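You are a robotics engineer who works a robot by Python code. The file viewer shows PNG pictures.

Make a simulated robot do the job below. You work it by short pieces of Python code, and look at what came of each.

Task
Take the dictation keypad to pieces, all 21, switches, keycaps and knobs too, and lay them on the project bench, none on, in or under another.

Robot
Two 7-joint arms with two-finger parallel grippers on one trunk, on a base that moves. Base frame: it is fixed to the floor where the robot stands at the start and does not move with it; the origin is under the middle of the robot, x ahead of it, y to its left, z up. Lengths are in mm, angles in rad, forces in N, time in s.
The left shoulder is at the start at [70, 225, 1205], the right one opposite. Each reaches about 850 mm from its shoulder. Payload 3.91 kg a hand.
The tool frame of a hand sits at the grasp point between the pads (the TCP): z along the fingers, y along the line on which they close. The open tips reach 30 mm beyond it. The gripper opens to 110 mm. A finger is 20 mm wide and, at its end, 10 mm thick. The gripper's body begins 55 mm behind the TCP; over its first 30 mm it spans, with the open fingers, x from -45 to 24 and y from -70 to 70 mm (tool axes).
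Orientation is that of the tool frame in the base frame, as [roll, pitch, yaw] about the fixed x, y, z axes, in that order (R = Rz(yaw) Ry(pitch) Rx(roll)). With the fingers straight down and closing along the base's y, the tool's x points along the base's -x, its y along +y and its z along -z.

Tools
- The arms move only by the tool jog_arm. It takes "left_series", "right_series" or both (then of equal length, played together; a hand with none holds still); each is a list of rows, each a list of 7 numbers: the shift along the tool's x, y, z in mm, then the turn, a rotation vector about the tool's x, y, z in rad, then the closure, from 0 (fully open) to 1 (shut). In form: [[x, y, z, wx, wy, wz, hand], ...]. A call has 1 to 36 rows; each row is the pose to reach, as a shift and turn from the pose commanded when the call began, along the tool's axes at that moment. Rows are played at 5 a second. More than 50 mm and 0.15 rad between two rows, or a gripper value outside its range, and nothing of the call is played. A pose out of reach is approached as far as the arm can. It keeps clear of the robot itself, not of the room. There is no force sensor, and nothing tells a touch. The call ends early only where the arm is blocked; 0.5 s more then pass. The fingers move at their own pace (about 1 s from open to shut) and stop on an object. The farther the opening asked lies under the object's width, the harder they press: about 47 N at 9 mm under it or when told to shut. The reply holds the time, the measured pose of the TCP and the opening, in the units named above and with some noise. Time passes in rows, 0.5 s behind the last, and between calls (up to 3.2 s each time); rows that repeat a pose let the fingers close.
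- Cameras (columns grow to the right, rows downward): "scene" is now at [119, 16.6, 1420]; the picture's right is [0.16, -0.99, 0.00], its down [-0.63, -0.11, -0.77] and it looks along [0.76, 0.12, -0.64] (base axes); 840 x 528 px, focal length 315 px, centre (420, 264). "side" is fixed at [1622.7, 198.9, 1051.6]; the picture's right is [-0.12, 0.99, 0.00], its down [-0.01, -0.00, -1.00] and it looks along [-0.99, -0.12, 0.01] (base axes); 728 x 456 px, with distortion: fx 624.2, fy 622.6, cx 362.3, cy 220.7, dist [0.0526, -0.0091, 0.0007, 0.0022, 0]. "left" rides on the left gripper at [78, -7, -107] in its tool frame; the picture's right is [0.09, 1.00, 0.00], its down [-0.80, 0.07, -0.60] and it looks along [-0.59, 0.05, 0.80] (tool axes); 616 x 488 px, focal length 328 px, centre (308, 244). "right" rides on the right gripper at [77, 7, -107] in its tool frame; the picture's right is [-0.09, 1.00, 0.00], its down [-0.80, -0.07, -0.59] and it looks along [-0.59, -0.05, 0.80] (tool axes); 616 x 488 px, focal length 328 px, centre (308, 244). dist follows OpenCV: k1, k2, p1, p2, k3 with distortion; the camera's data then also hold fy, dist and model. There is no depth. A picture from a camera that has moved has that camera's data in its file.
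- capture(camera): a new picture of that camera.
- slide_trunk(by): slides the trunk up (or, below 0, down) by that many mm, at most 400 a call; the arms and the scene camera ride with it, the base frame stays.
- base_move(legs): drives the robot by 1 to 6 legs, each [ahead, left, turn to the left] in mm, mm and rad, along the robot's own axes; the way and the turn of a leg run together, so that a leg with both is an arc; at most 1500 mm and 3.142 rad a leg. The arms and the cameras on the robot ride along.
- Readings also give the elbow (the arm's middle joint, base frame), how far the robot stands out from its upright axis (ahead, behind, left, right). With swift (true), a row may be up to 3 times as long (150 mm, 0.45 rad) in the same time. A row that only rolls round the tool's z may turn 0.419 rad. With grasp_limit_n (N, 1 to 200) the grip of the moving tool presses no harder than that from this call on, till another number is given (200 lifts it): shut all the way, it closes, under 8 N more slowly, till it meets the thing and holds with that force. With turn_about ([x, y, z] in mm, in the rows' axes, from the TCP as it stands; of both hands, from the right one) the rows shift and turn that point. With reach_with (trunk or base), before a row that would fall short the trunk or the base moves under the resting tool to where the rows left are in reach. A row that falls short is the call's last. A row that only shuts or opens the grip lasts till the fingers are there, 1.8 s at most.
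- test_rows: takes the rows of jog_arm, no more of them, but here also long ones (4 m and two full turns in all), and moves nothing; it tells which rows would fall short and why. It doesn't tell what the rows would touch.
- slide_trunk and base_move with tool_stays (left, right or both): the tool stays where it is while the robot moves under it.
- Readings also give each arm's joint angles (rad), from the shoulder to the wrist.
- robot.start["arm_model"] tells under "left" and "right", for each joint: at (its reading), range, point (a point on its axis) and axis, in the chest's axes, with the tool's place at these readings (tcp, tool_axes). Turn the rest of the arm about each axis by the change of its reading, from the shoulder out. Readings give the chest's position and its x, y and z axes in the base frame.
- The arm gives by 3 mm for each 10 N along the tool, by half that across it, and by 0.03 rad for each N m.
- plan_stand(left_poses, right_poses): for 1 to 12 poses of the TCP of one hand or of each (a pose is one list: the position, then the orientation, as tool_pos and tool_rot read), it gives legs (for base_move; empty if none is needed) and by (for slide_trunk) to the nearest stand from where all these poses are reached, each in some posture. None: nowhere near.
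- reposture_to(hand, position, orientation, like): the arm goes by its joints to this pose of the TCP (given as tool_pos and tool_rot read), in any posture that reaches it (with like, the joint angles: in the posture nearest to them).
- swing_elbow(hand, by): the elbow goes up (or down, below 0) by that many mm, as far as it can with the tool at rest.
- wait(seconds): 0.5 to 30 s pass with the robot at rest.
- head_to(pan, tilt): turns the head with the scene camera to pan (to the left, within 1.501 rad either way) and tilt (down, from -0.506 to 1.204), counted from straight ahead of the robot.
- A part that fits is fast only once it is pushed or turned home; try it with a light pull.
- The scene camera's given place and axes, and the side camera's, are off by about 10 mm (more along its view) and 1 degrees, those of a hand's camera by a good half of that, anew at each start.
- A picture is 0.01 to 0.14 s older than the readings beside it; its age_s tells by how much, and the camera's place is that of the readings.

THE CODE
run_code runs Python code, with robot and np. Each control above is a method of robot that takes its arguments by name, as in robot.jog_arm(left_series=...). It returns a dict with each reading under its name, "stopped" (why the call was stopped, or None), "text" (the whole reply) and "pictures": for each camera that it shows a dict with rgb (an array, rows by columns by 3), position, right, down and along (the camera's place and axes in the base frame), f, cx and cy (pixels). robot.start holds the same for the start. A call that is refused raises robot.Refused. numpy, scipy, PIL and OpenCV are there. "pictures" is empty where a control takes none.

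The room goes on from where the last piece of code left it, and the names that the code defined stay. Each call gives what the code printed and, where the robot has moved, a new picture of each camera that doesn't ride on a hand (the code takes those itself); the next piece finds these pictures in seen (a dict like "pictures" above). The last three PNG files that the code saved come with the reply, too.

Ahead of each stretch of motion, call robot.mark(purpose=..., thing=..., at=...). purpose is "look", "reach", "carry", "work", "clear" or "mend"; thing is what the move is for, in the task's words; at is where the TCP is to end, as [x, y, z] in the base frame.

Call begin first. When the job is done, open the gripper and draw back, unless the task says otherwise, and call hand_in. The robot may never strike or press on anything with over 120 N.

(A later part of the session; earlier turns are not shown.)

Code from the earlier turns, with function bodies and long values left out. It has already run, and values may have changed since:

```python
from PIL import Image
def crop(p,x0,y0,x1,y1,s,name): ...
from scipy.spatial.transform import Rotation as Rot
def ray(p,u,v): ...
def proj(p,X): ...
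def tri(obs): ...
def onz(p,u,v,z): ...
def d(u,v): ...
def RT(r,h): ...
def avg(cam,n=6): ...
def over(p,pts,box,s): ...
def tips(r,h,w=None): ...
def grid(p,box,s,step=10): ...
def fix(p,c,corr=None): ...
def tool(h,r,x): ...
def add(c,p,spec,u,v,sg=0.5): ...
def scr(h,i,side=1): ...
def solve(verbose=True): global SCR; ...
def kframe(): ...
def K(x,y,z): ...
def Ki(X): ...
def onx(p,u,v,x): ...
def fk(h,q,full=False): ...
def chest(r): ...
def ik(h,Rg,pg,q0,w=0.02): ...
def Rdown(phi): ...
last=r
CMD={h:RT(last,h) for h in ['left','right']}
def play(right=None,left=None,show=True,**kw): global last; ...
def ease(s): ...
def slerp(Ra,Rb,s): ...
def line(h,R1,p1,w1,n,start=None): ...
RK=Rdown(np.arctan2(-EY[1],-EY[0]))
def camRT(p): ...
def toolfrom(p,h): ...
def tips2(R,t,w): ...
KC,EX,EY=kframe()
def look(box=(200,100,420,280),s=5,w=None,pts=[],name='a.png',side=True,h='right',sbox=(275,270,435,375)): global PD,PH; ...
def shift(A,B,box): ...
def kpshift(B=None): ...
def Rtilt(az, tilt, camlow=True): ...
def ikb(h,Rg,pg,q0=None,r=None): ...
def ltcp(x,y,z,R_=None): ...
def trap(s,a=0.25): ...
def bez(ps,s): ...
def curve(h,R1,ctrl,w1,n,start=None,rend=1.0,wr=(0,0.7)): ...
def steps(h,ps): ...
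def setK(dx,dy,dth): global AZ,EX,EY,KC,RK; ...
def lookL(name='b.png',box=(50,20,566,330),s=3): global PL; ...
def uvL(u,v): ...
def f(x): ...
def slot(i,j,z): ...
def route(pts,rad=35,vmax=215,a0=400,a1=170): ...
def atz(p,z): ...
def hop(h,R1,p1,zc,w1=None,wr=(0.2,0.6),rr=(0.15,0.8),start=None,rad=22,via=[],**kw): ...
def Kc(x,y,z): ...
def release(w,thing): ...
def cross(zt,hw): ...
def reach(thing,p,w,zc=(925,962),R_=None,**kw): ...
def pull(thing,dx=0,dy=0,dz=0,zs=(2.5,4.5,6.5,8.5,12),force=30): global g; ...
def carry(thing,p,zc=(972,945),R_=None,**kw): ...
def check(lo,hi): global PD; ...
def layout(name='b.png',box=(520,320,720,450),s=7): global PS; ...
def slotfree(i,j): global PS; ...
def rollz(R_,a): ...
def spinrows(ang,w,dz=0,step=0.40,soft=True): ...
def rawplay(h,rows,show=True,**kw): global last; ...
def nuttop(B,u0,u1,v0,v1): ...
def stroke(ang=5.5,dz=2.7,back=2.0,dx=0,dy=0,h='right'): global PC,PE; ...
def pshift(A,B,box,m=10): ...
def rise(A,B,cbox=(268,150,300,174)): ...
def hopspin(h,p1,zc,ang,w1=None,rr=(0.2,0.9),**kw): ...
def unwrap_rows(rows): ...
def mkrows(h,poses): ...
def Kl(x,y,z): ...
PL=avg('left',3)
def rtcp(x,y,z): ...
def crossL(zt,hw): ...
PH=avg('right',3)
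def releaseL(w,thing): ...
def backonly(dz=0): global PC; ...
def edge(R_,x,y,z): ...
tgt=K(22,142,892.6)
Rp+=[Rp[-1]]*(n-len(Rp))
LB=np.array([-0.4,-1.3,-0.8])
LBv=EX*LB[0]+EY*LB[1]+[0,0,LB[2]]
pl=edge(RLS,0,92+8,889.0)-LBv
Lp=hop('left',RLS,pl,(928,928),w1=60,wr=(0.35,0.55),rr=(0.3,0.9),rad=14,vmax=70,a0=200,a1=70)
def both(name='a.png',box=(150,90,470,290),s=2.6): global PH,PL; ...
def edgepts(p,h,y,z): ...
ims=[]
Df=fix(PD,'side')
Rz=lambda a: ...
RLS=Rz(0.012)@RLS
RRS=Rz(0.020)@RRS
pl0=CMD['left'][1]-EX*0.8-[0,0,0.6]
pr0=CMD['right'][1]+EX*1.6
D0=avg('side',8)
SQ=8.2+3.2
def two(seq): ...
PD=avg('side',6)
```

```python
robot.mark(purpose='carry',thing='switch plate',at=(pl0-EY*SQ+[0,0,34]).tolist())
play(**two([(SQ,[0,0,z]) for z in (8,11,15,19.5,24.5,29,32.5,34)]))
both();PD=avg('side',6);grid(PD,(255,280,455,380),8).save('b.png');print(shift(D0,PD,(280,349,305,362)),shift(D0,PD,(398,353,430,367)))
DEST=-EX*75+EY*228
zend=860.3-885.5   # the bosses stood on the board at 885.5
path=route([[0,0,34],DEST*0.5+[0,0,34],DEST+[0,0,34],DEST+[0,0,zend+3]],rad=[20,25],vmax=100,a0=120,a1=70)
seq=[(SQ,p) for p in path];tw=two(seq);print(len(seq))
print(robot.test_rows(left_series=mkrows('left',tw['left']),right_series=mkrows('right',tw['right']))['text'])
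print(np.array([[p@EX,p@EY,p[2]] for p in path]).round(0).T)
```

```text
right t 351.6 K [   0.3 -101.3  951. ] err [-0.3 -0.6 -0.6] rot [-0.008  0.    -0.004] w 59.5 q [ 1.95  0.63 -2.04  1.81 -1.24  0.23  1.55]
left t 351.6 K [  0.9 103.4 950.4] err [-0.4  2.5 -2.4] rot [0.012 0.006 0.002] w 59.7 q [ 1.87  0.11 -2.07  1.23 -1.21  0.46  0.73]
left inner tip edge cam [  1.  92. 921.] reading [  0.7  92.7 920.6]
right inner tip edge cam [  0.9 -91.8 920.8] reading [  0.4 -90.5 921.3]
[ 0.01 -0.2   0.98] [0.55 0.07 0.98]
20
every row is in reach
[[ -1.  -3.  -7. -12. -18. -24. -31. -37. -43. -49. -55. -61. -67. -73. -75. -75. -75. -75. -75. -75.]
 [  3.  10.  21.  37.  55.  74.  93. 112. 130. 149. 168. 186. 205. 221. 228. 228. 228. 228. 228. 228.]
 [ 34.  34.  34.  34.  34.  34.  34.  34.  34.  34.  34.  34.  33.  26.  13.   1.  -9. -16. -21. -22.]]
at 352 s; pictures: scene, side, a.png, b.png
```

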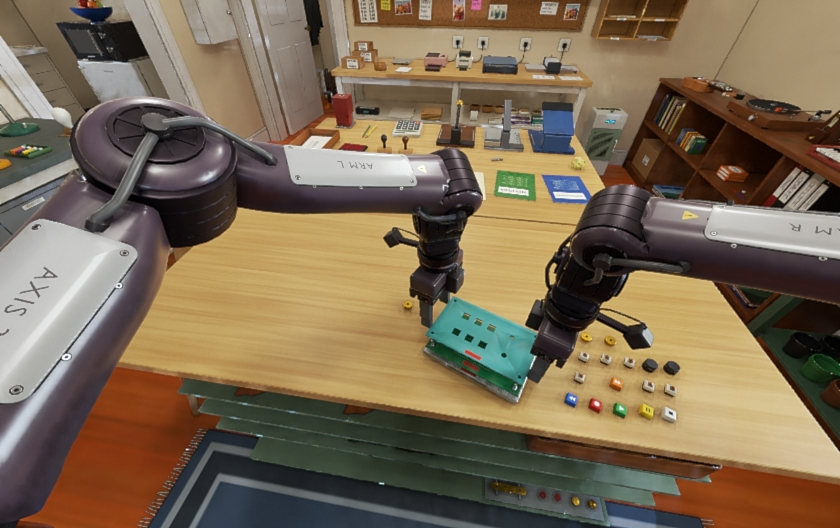

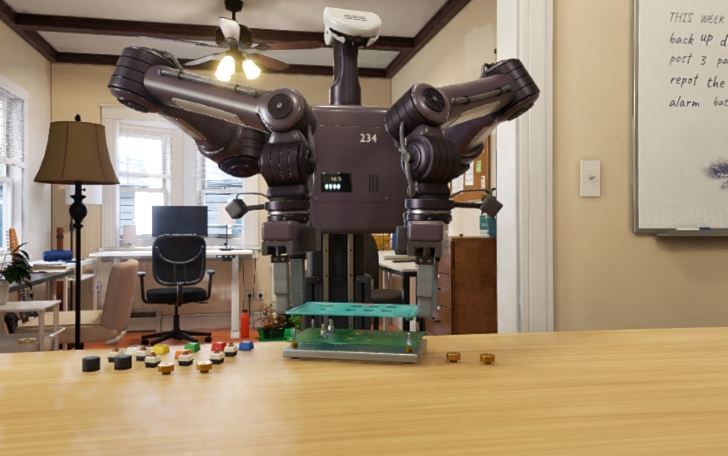

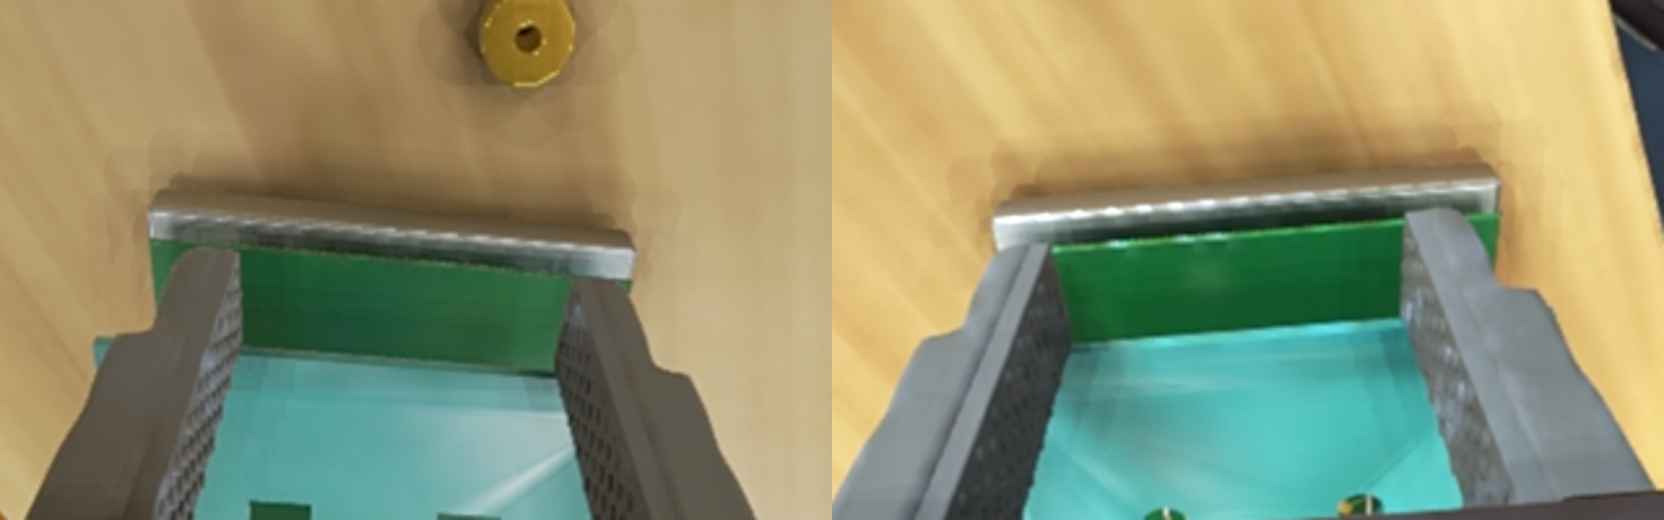

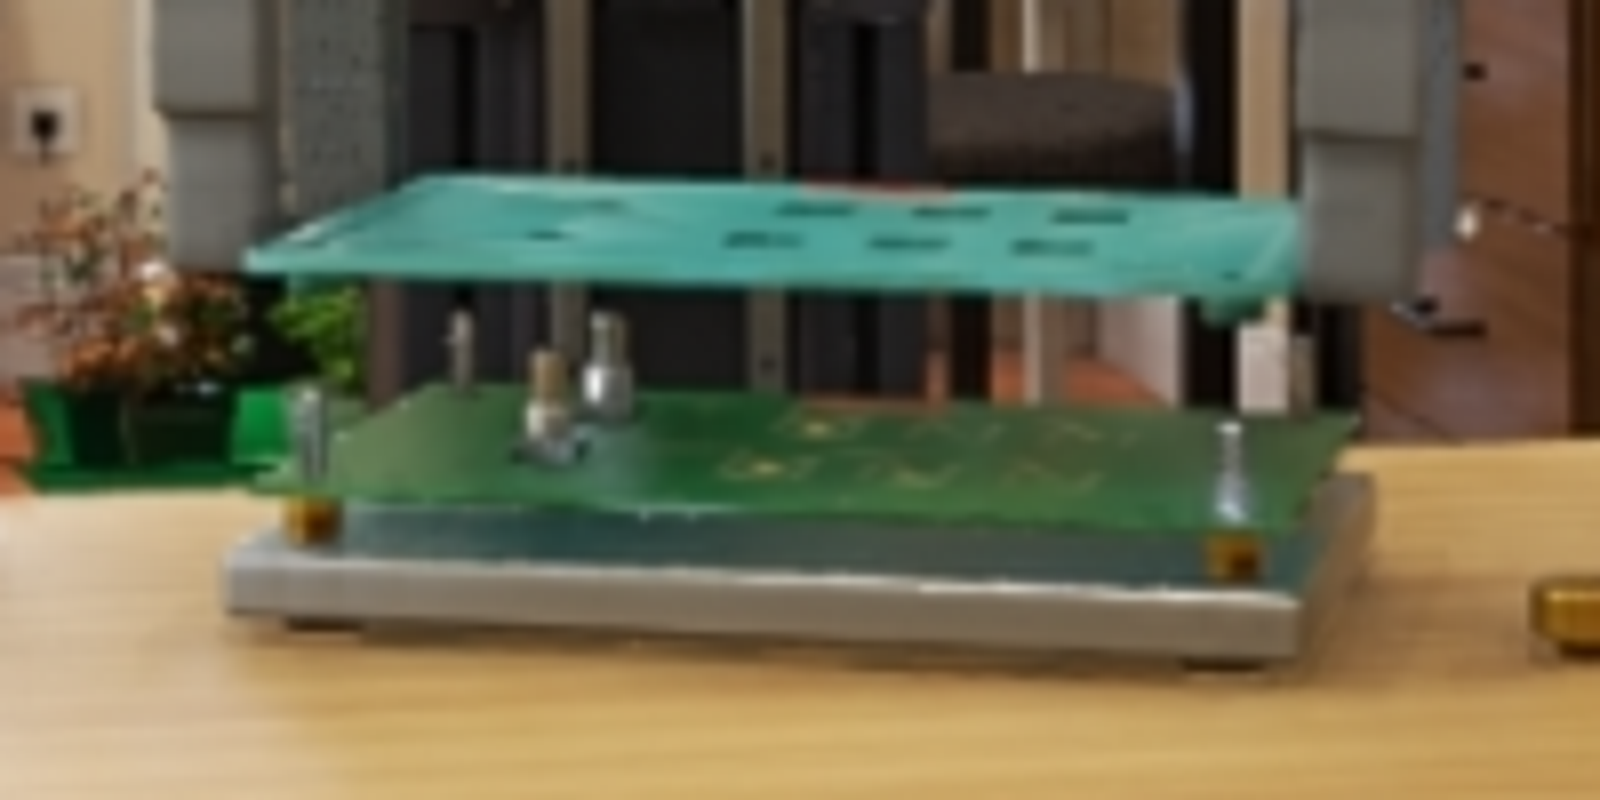

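```python
robot.mark(purpose='carry',thing='switch plate',at=(pl0-EY*SQ+DEST+[0,0,-23]).tolist())
seq=[(SQ,p) for p in route([[0,0,34],DEST*0.5+[0,0,34],DEST+[0,0,34],DEST+[0,0,-23.2]],rad=[20,25],vmax=100,a0=120,a1=60)]
play(**two(seq))
both();PD=avg('side',6);grid(PD,(400,280,620,380),7).save('b.png')
```

```text
right t 356.1 K [-77.2 130.4 898.7] err [-2.9  3.   4.3] rot [ 0.006 -0.001  0.003] w 59.9 q [ 1.72 -0.13 -1.97  1.19 -1.18  0.28  1.74]
left t 356.1 K [-74.9 328.2 897.4] err [-1.2 -0.8  1.8] rot [-0.002  0.001  0.004] w 59.8 q [ 1.81  0.6  -2.18  1.27 -1.16  0.36  0.28]
left inner tip edge cam [-72.6 318.6 867.4] reading [-75.  317.1 867.8]
right inner tip edge cam [-76.  140.9 869. ] reading [-77.2 141.6 869.1]
at 356 s; pictures: scene, side, a.png, b.png
```

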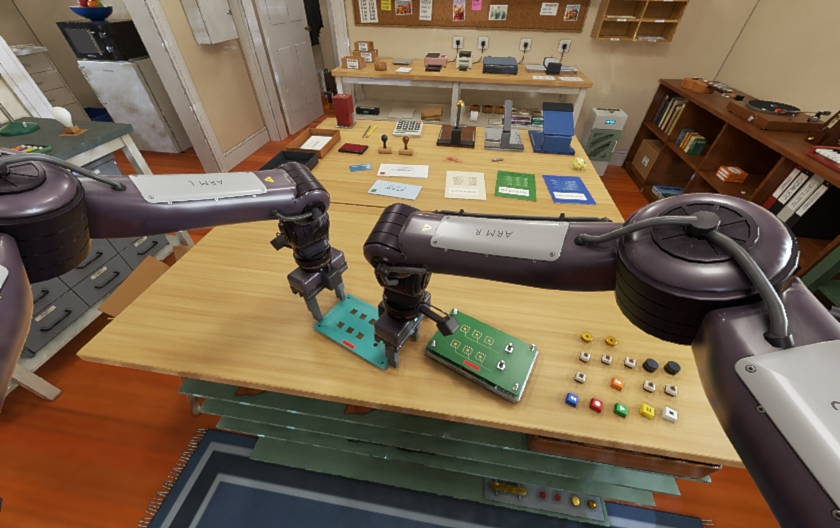

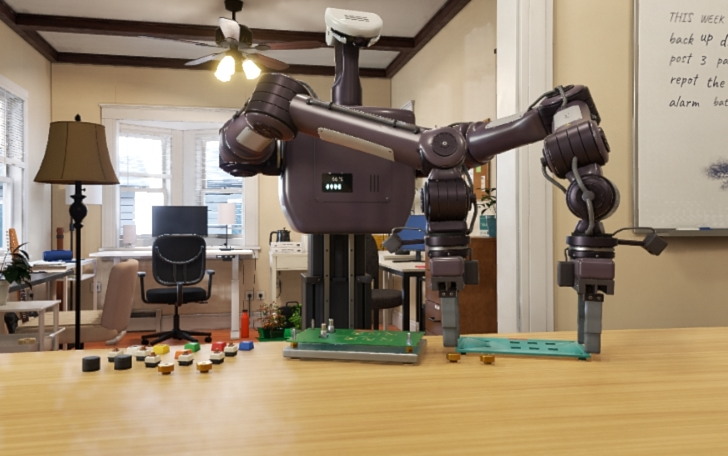

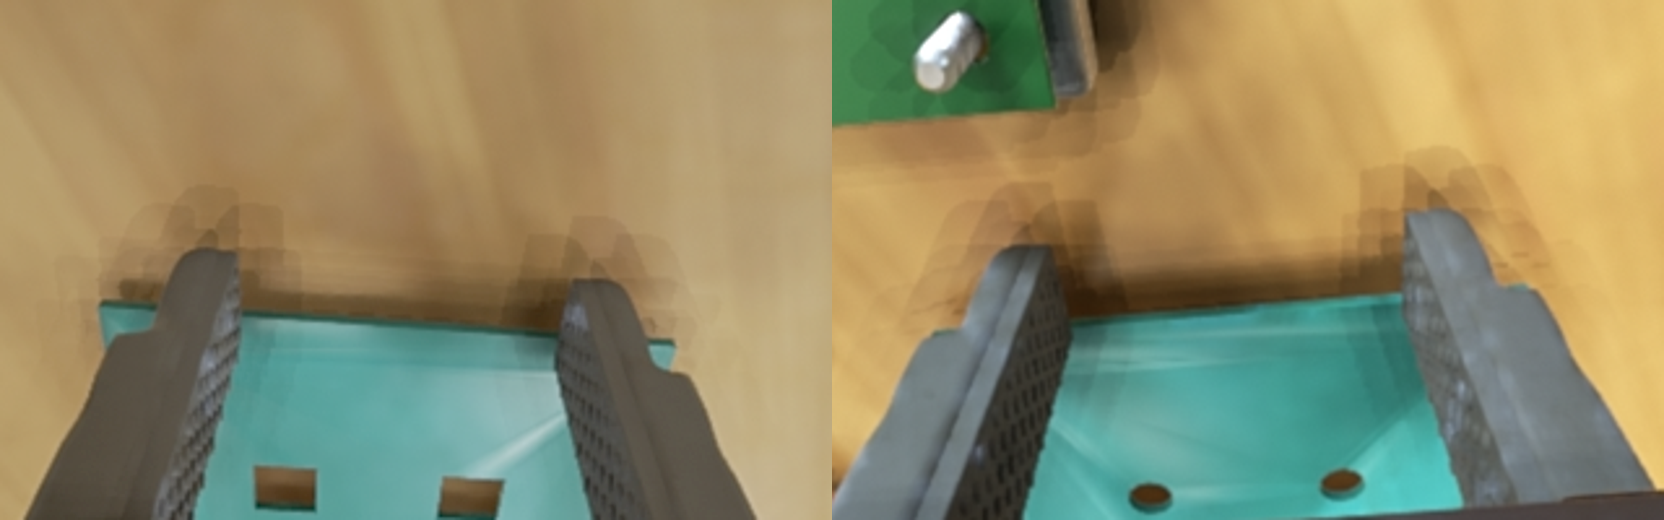

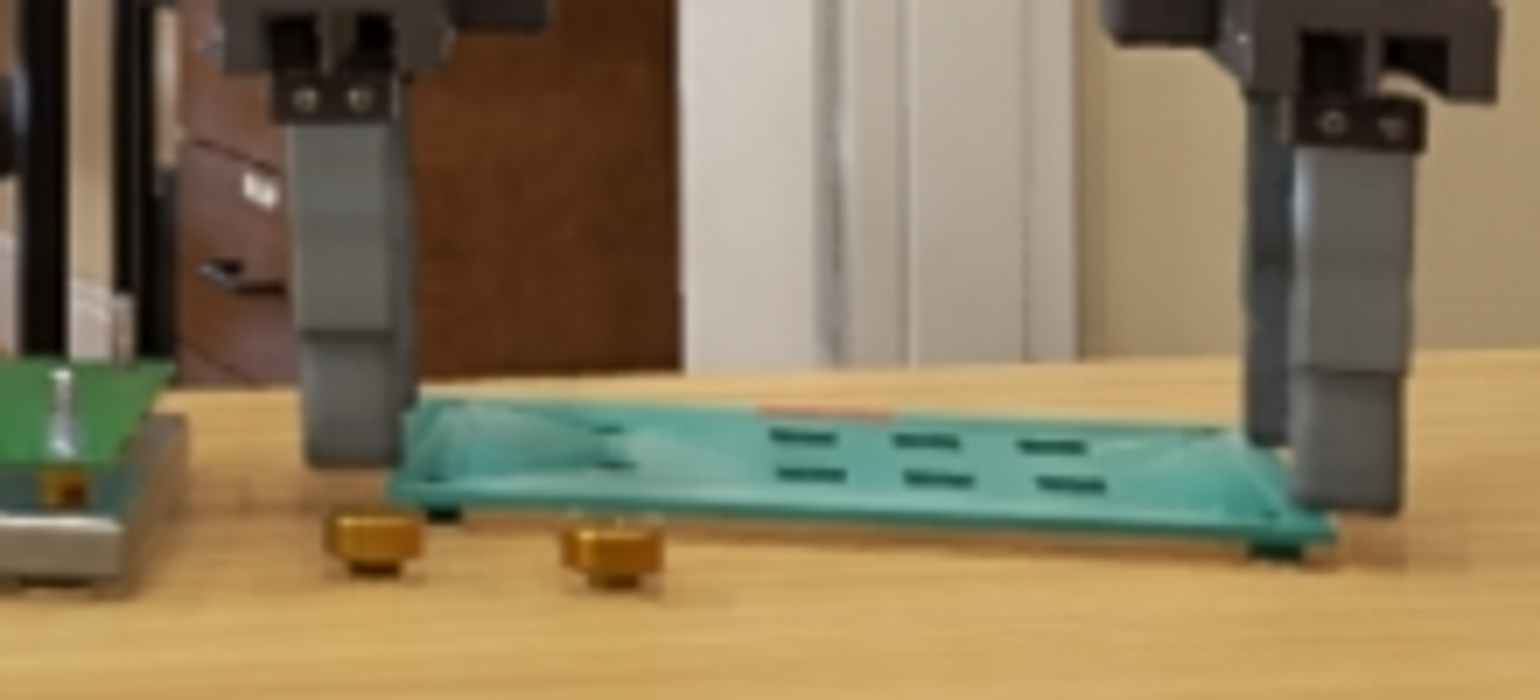

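```python
BIAS=np.array([-0.9,1.0,0.8])
g=Kc(0,-50,926)
p0=CMD['right'][1];q0=CMD['left'][1]
Rp=[(RRS,p0+[0,0,4],60),(RRS,p0+[0,0,10],60)]
Rp+=hop('right',RK,g,(962,965),w1=64,start=Rp[-1],rad=25,a1=110,vmax=190)
n=len(Rp)
park=K(-135,345,1030)
Lp=[(RLS,q0+[0,0,4],60),(RLS,q0+[0,0,10],60)]
Lp+=curve('left',RLS,[q0+[0,0,100],park],110,n-2,start=Lp[-1],wr=(0.3,0.8))
print(steps('left',Lp),steps('right',Rp))
t_=robot.test_rows(left_series=mkrows('left',Lp),right_series=mkrows('right',Rp))['text'];print(t_);assert 'every row' in t_
robot.mark(purpose='reach',thing='circuit board',at=g.tolist())
play(right=Rp,left=Lp)
look(box=(150,90,470,290),s=3,pts=cross(926-895,25.5))
PD=avg('side',8);grid(PD,(275,295,435,370),10).save('b.png')
```

```text
[16.295  0.   ] [36.229  0.006]
every row is in reach
right t 360.2 K [ -0.2 -49.6 924.6] err [-1.1  1.4 -0.6] rot [ 0.004 -0.002 -0.004] w 63.6 q [ 1.88  0.43 -2.06  1.65 -1.18  0.25  1.6 ]
left t 360.2 K [-134.4  344.5 1029.3] err [ 0.6 -0.5 -0.7] rot [-0.001  0.003  0.001] w 109.7 q [ 2.18  0.79 -2.22  1.54 -1.38  0.45  0.26]
cam pose K [  1.  -51.  925.8] err [ 0.1 -0.   0.6]
at 360 s; pictures: scene, side, a.png, b.png
```

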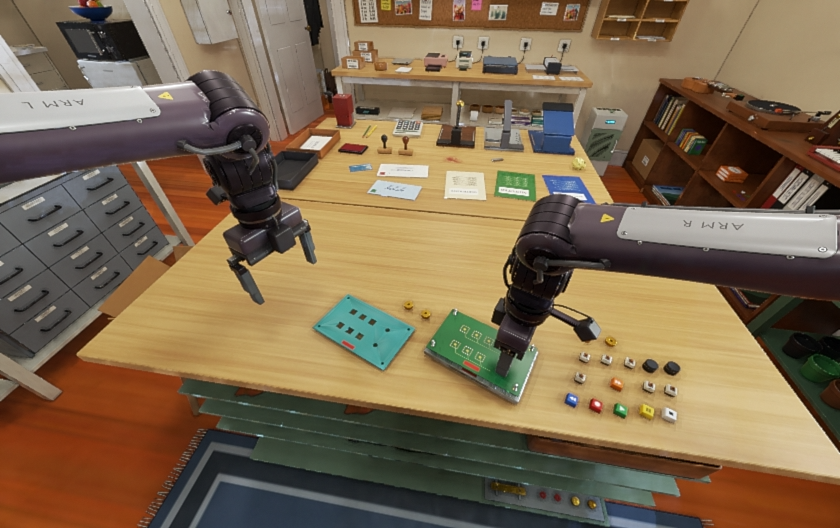

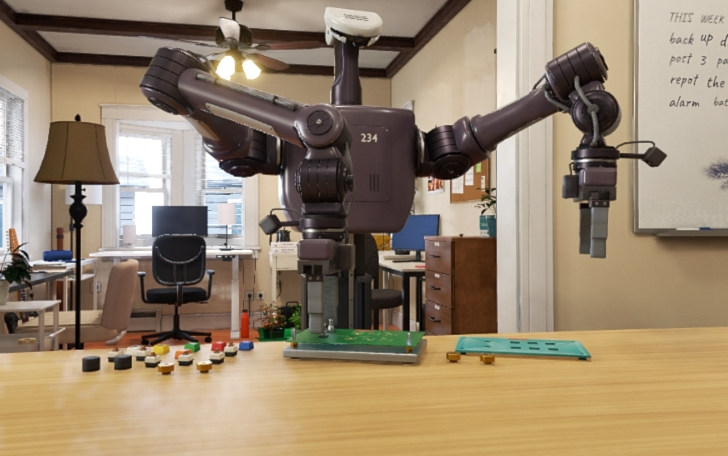

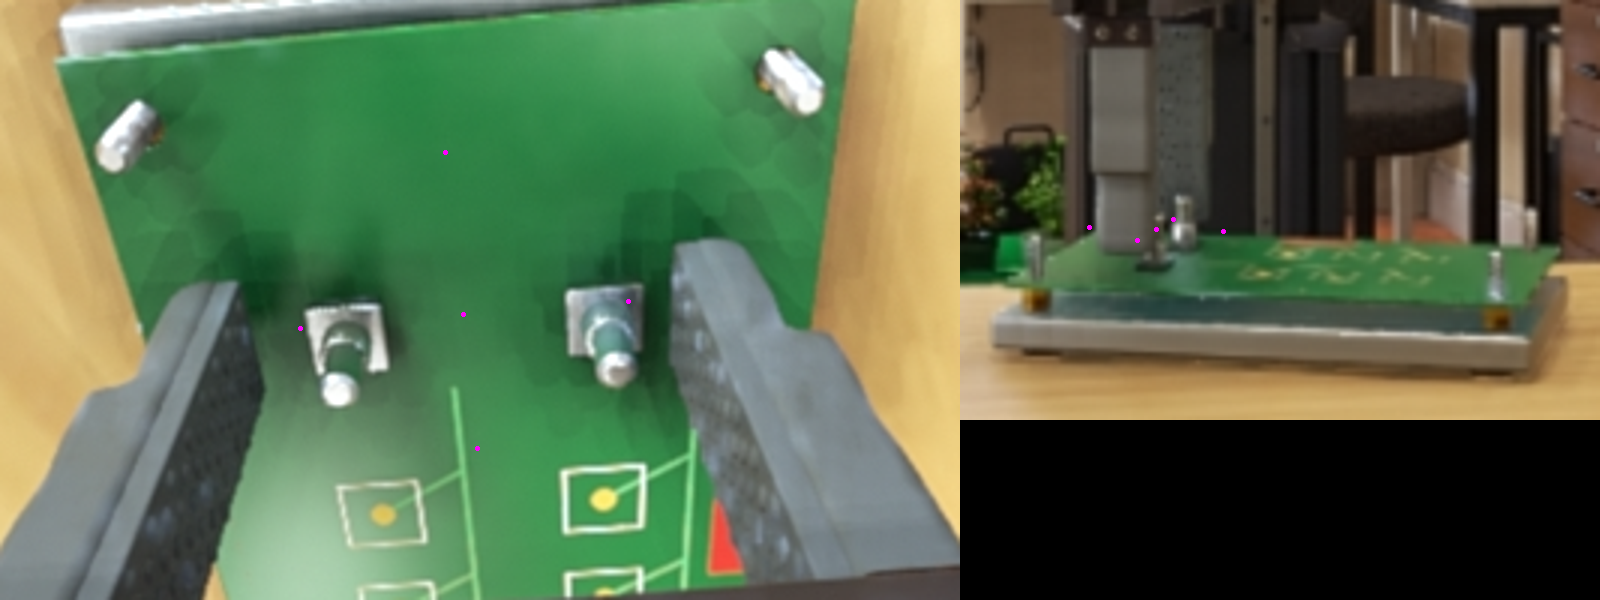

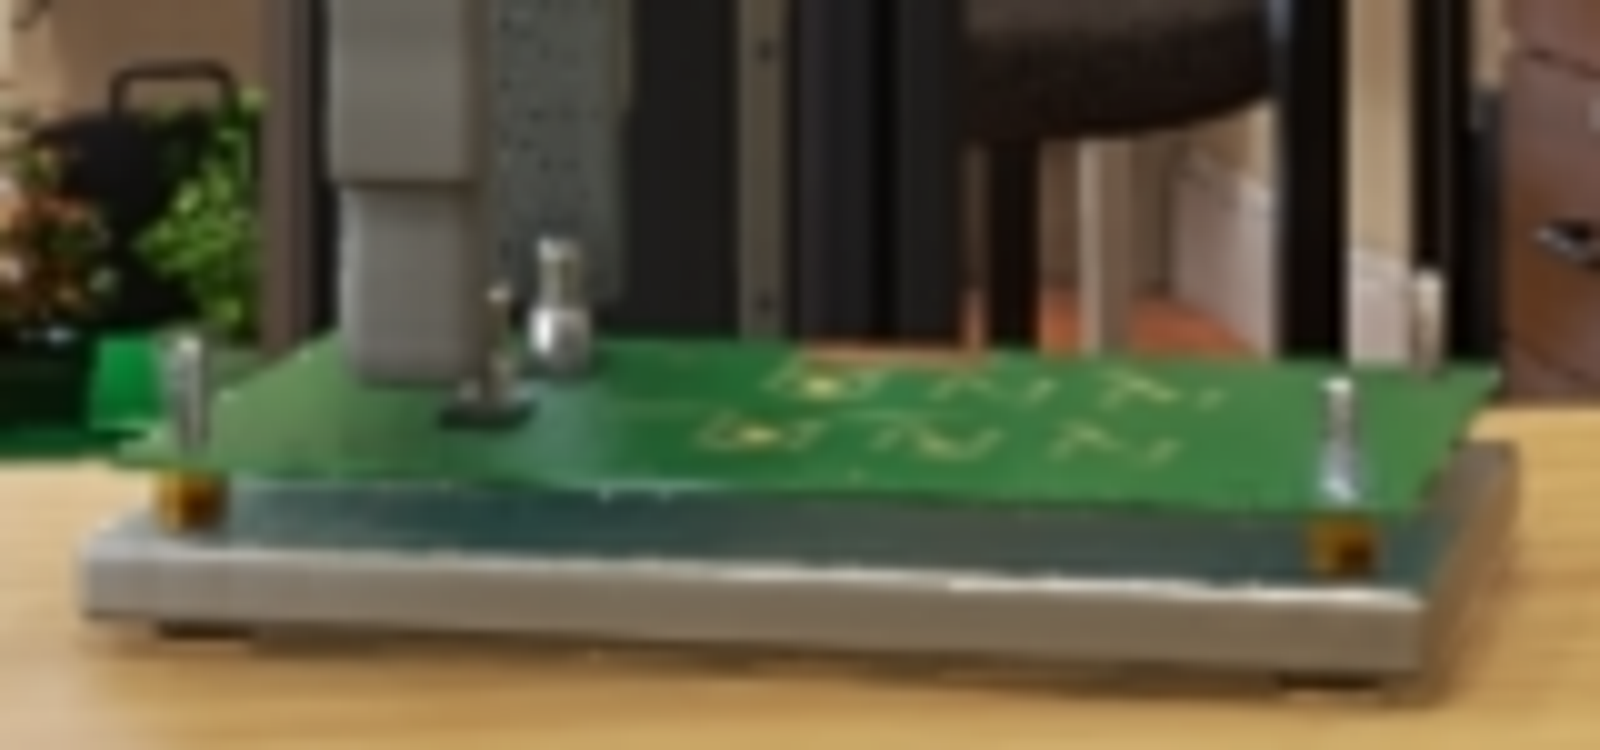

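```python
PH=avg('right',4);pf=fix(PH,'right');R_,t_=toolfrom(PH,'right');print(Ki(t_))
def intool(u,v,z):return R_.T@(onz(pf,150+u/3,90+v/3,z+(t_[2]-925.2))-t_)
for n,u,v,z in [('shaft far',339,389,906),('shaft near',617,368,906),('stud far',112,156,900.5),('stud near',808,98,900.5),('pad far',383,514,885.5),('pad near',604,499,885.5),('pcb corner',58,63,885.5),('sq',305,309,887.5),('sq',381,303,887.5),('sq',566,291,887.5),('sq',642,284,887.5)]:print(n,intool(u,v,z))
grid(PH,(235,170,385,235),10).save('a.png')
```

```text
[  0.999 -51.032 925.823]
shaft far [ -4.386 -18.958  19.263]
shaft near [-4.529 22.27  19.168]
stud far [ 31.18  -43.915  24.668]
stud near [30.552 47.539 24.459]
pad far [-45.631 -19.596  39.942]
pad near [-45.882  22.397  39.845]
pcb corner [ 40.013 -53.253  39.652]
sq [ -0.175 -25.663  37.761]
sq [ -0.222 -13.29   37.732]
sq [-0.795 16.468 37.666]
sq [-0.663 28.577 37.637]
at 360 s; pictures: a.png
```

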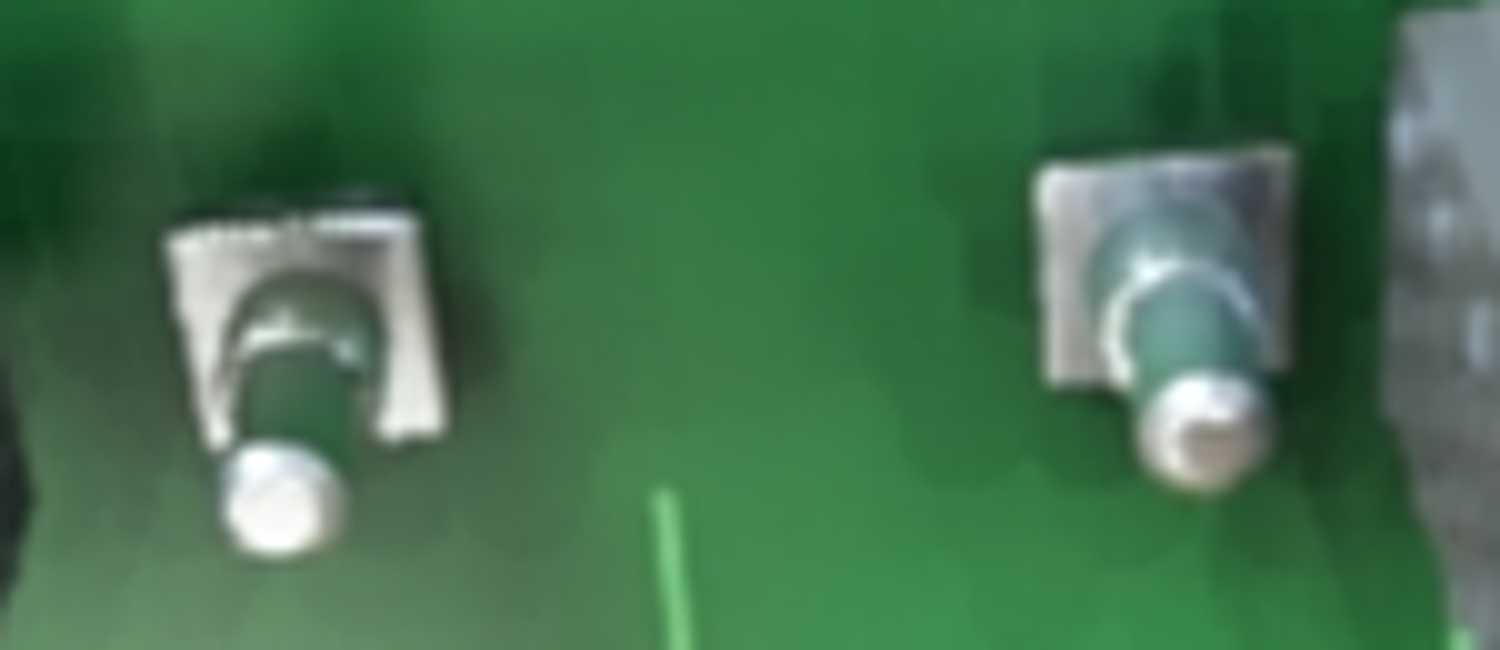

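```python
D0=avg('side',8)
p0=CMD['right'][1];g=p0-EX*1.6+EY*2+[0,0,-6.8];RP=Rz(-0.003)@RK
robot.mark(purpose='reach',thing='circuit board',at=g.tolist())
play(line('right',RP,g,64,3))
look(box=(150,90,470,290),s=3,pts=cross(918.3-895,25.5),name='c.png')
robot.mark(purpose='work',thing='circuit board',at=(g+[0,0,6]).tolist())
play([(RP,g,0)]+[(RP,g+[0,0,z],0) for z in (1.5,3.5,6)],grasp_limit_n=45)
look(box=(150,90,470,290),s=3)
PD=avg('side',8);grid(PD,(275,295,435,370),10).save('b.png');print(shift(D0,PD,(280,349,305,362)),shift(D0,PD,(398,353,430,367)))
```

```text
right t 361.1 K [ -3.  -49.  918.8] err [-2.3  0.   0.4] rot [ 0.004 -0.002 -0.001] w 63.6 q [ 1.87  0.42 -2.06  1.65 -1.18  0.24  1.61]
cam pose K [ -1.6 -48.1 919.4] err [-0.9  0.9  1. ]
right t 362.9 K [ -2.2 -49.  923.8] err [-1.5  0.  -0.6] rot [-0.001  0.003 -0.002] w 53.0 q [ 1.88  0.42 -2.06  1.64 -1.19  0.25  1.6 ]
cam pose K [  0.2 -48.8 924.7] err [0.9 0.2 0.3]
[0.02 0.   1.  ] [-0.06 -0.    1.  ]
at 363 s; pictures: scene, side, c.png, a.png, b.png
```

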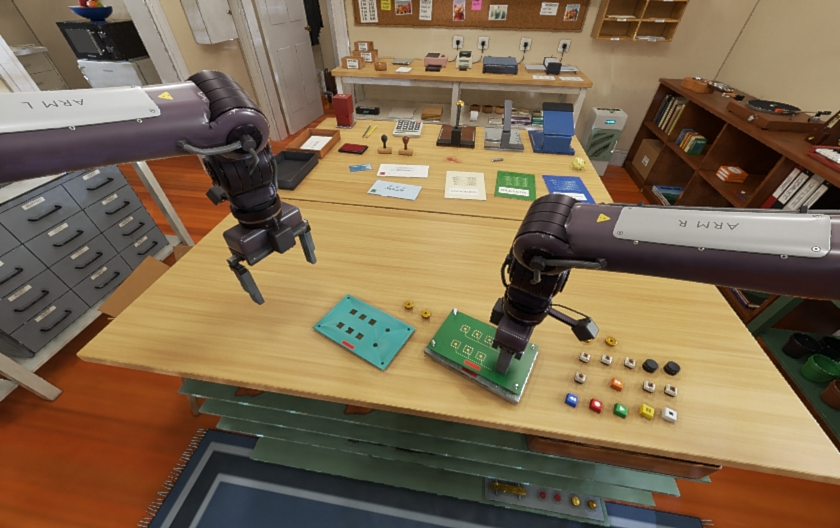

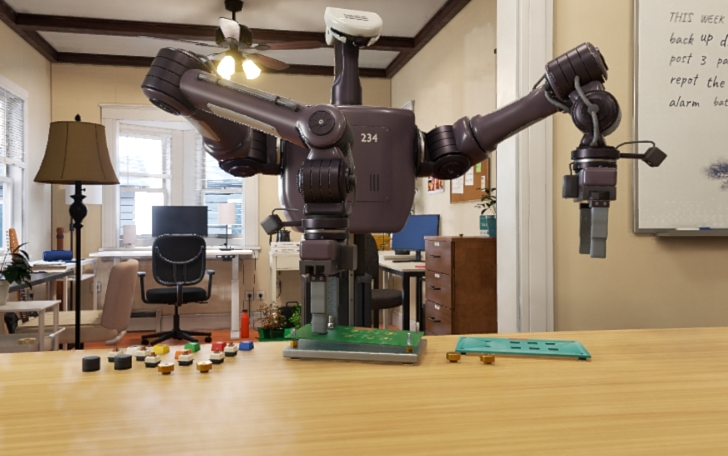

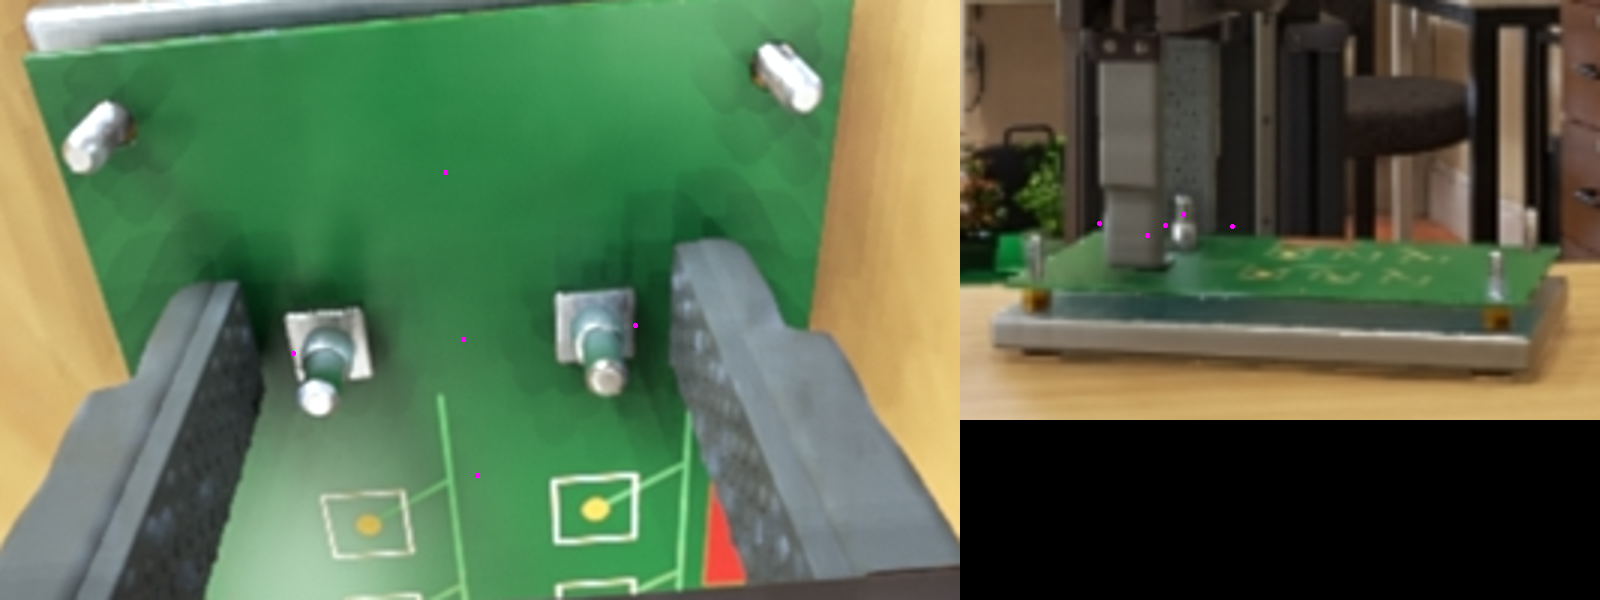

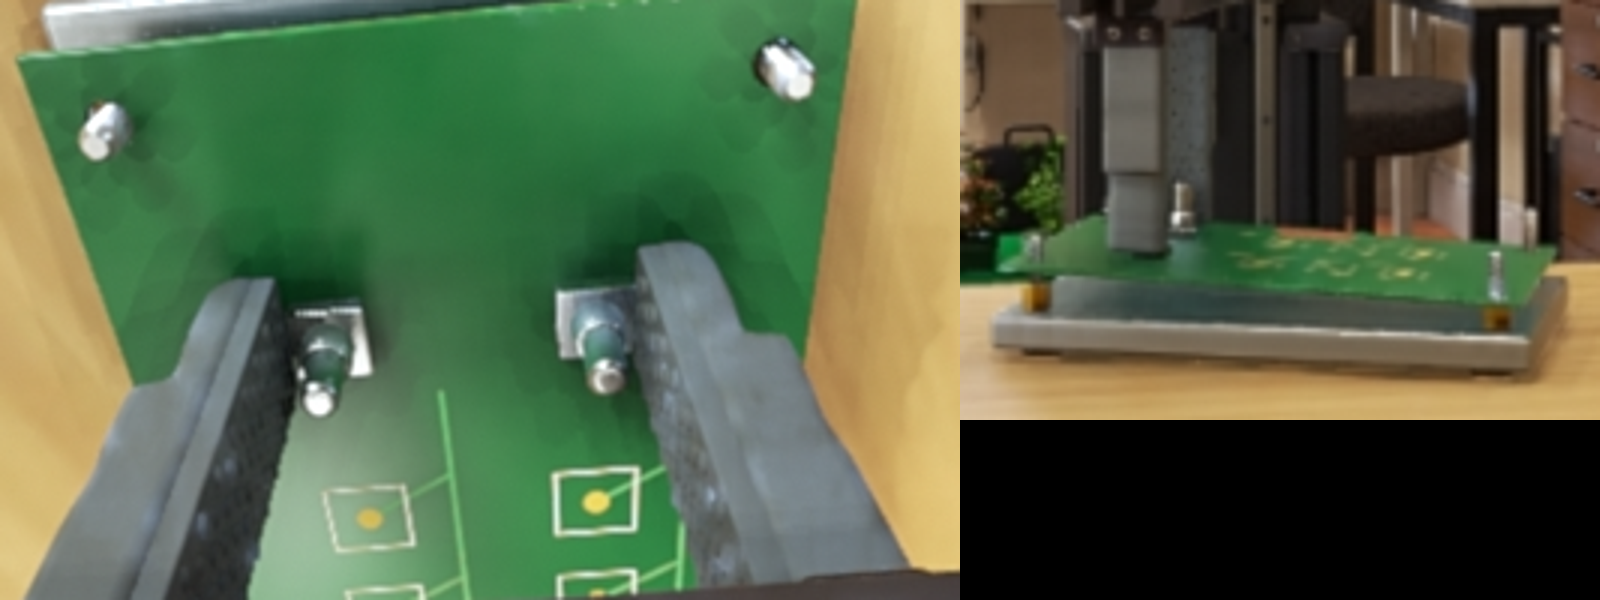

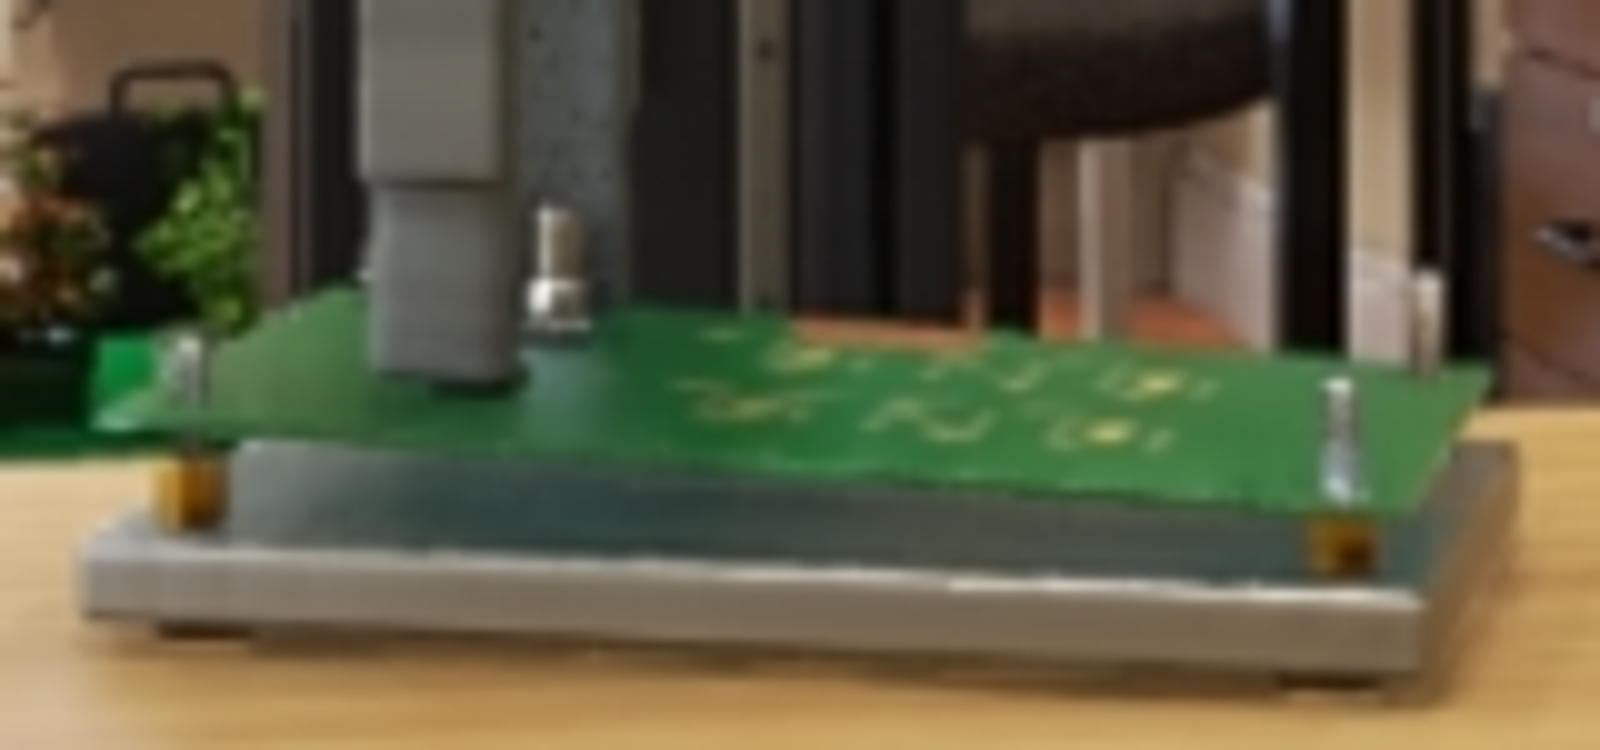

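```python
g2=g+[0,0,-2.8]
robot.mark(purpose='mend',thing='circuit board',at=g2.tolist())
play([(RP,g+[0,0,z],0) for z in (3.5,1.2,0)]+[(RP,g,59),(RP,g+[0,0,-1.6],59),(RP,g2,59),(RP,g2,0)])
look(box=(150,90,470,290),s=3,name='c.png')
robot.mark(purpose='work',thing='circuit board',at=(g2+[0,0,7]).tolist())
play([(RP,g2+EY*0.5*min(1,z/4)+[0,0,z],0) for z in (2,4.5,7)])
look(box=(150,90,470,290),s=3)
PD=avg('side',8);grid(PD,(275,295,435,370),10).save('b.png');print(shift(D0,PD,(280,349,305,362)),shift(D0,PD,(398,353,430,367)))
```

```text
right t 365.7 K [ -1.7 -48.4 916.8] err [-1.   0.6  1.2] rot [0.    0.001 0.   ] w 53.0 q [ 1.86  0.42 -2.06  1.64 -1.18  0.23  1.6 ]
cam pose K [  0.3 -48.1 917.9] err [1.  0.9 2.3]
right t 366.8 K [ -0.2 -48.  923.7] err [0.5 0.5 1.1] rot [-0.001  0.001  0.   ] w 53.0 q [ 1.87  0.42 -2.05  1.64 -1.19  0.24  1.6 ]
cam pose K [ -1.7 -47.8 923. ] err [-1.   0.7  0.4]
[-0.33 -0.25  0.99] [-0.08 -0.02  1.  ]
at 367 s; pictures: scene, side, c.png, a.png, b.png
```

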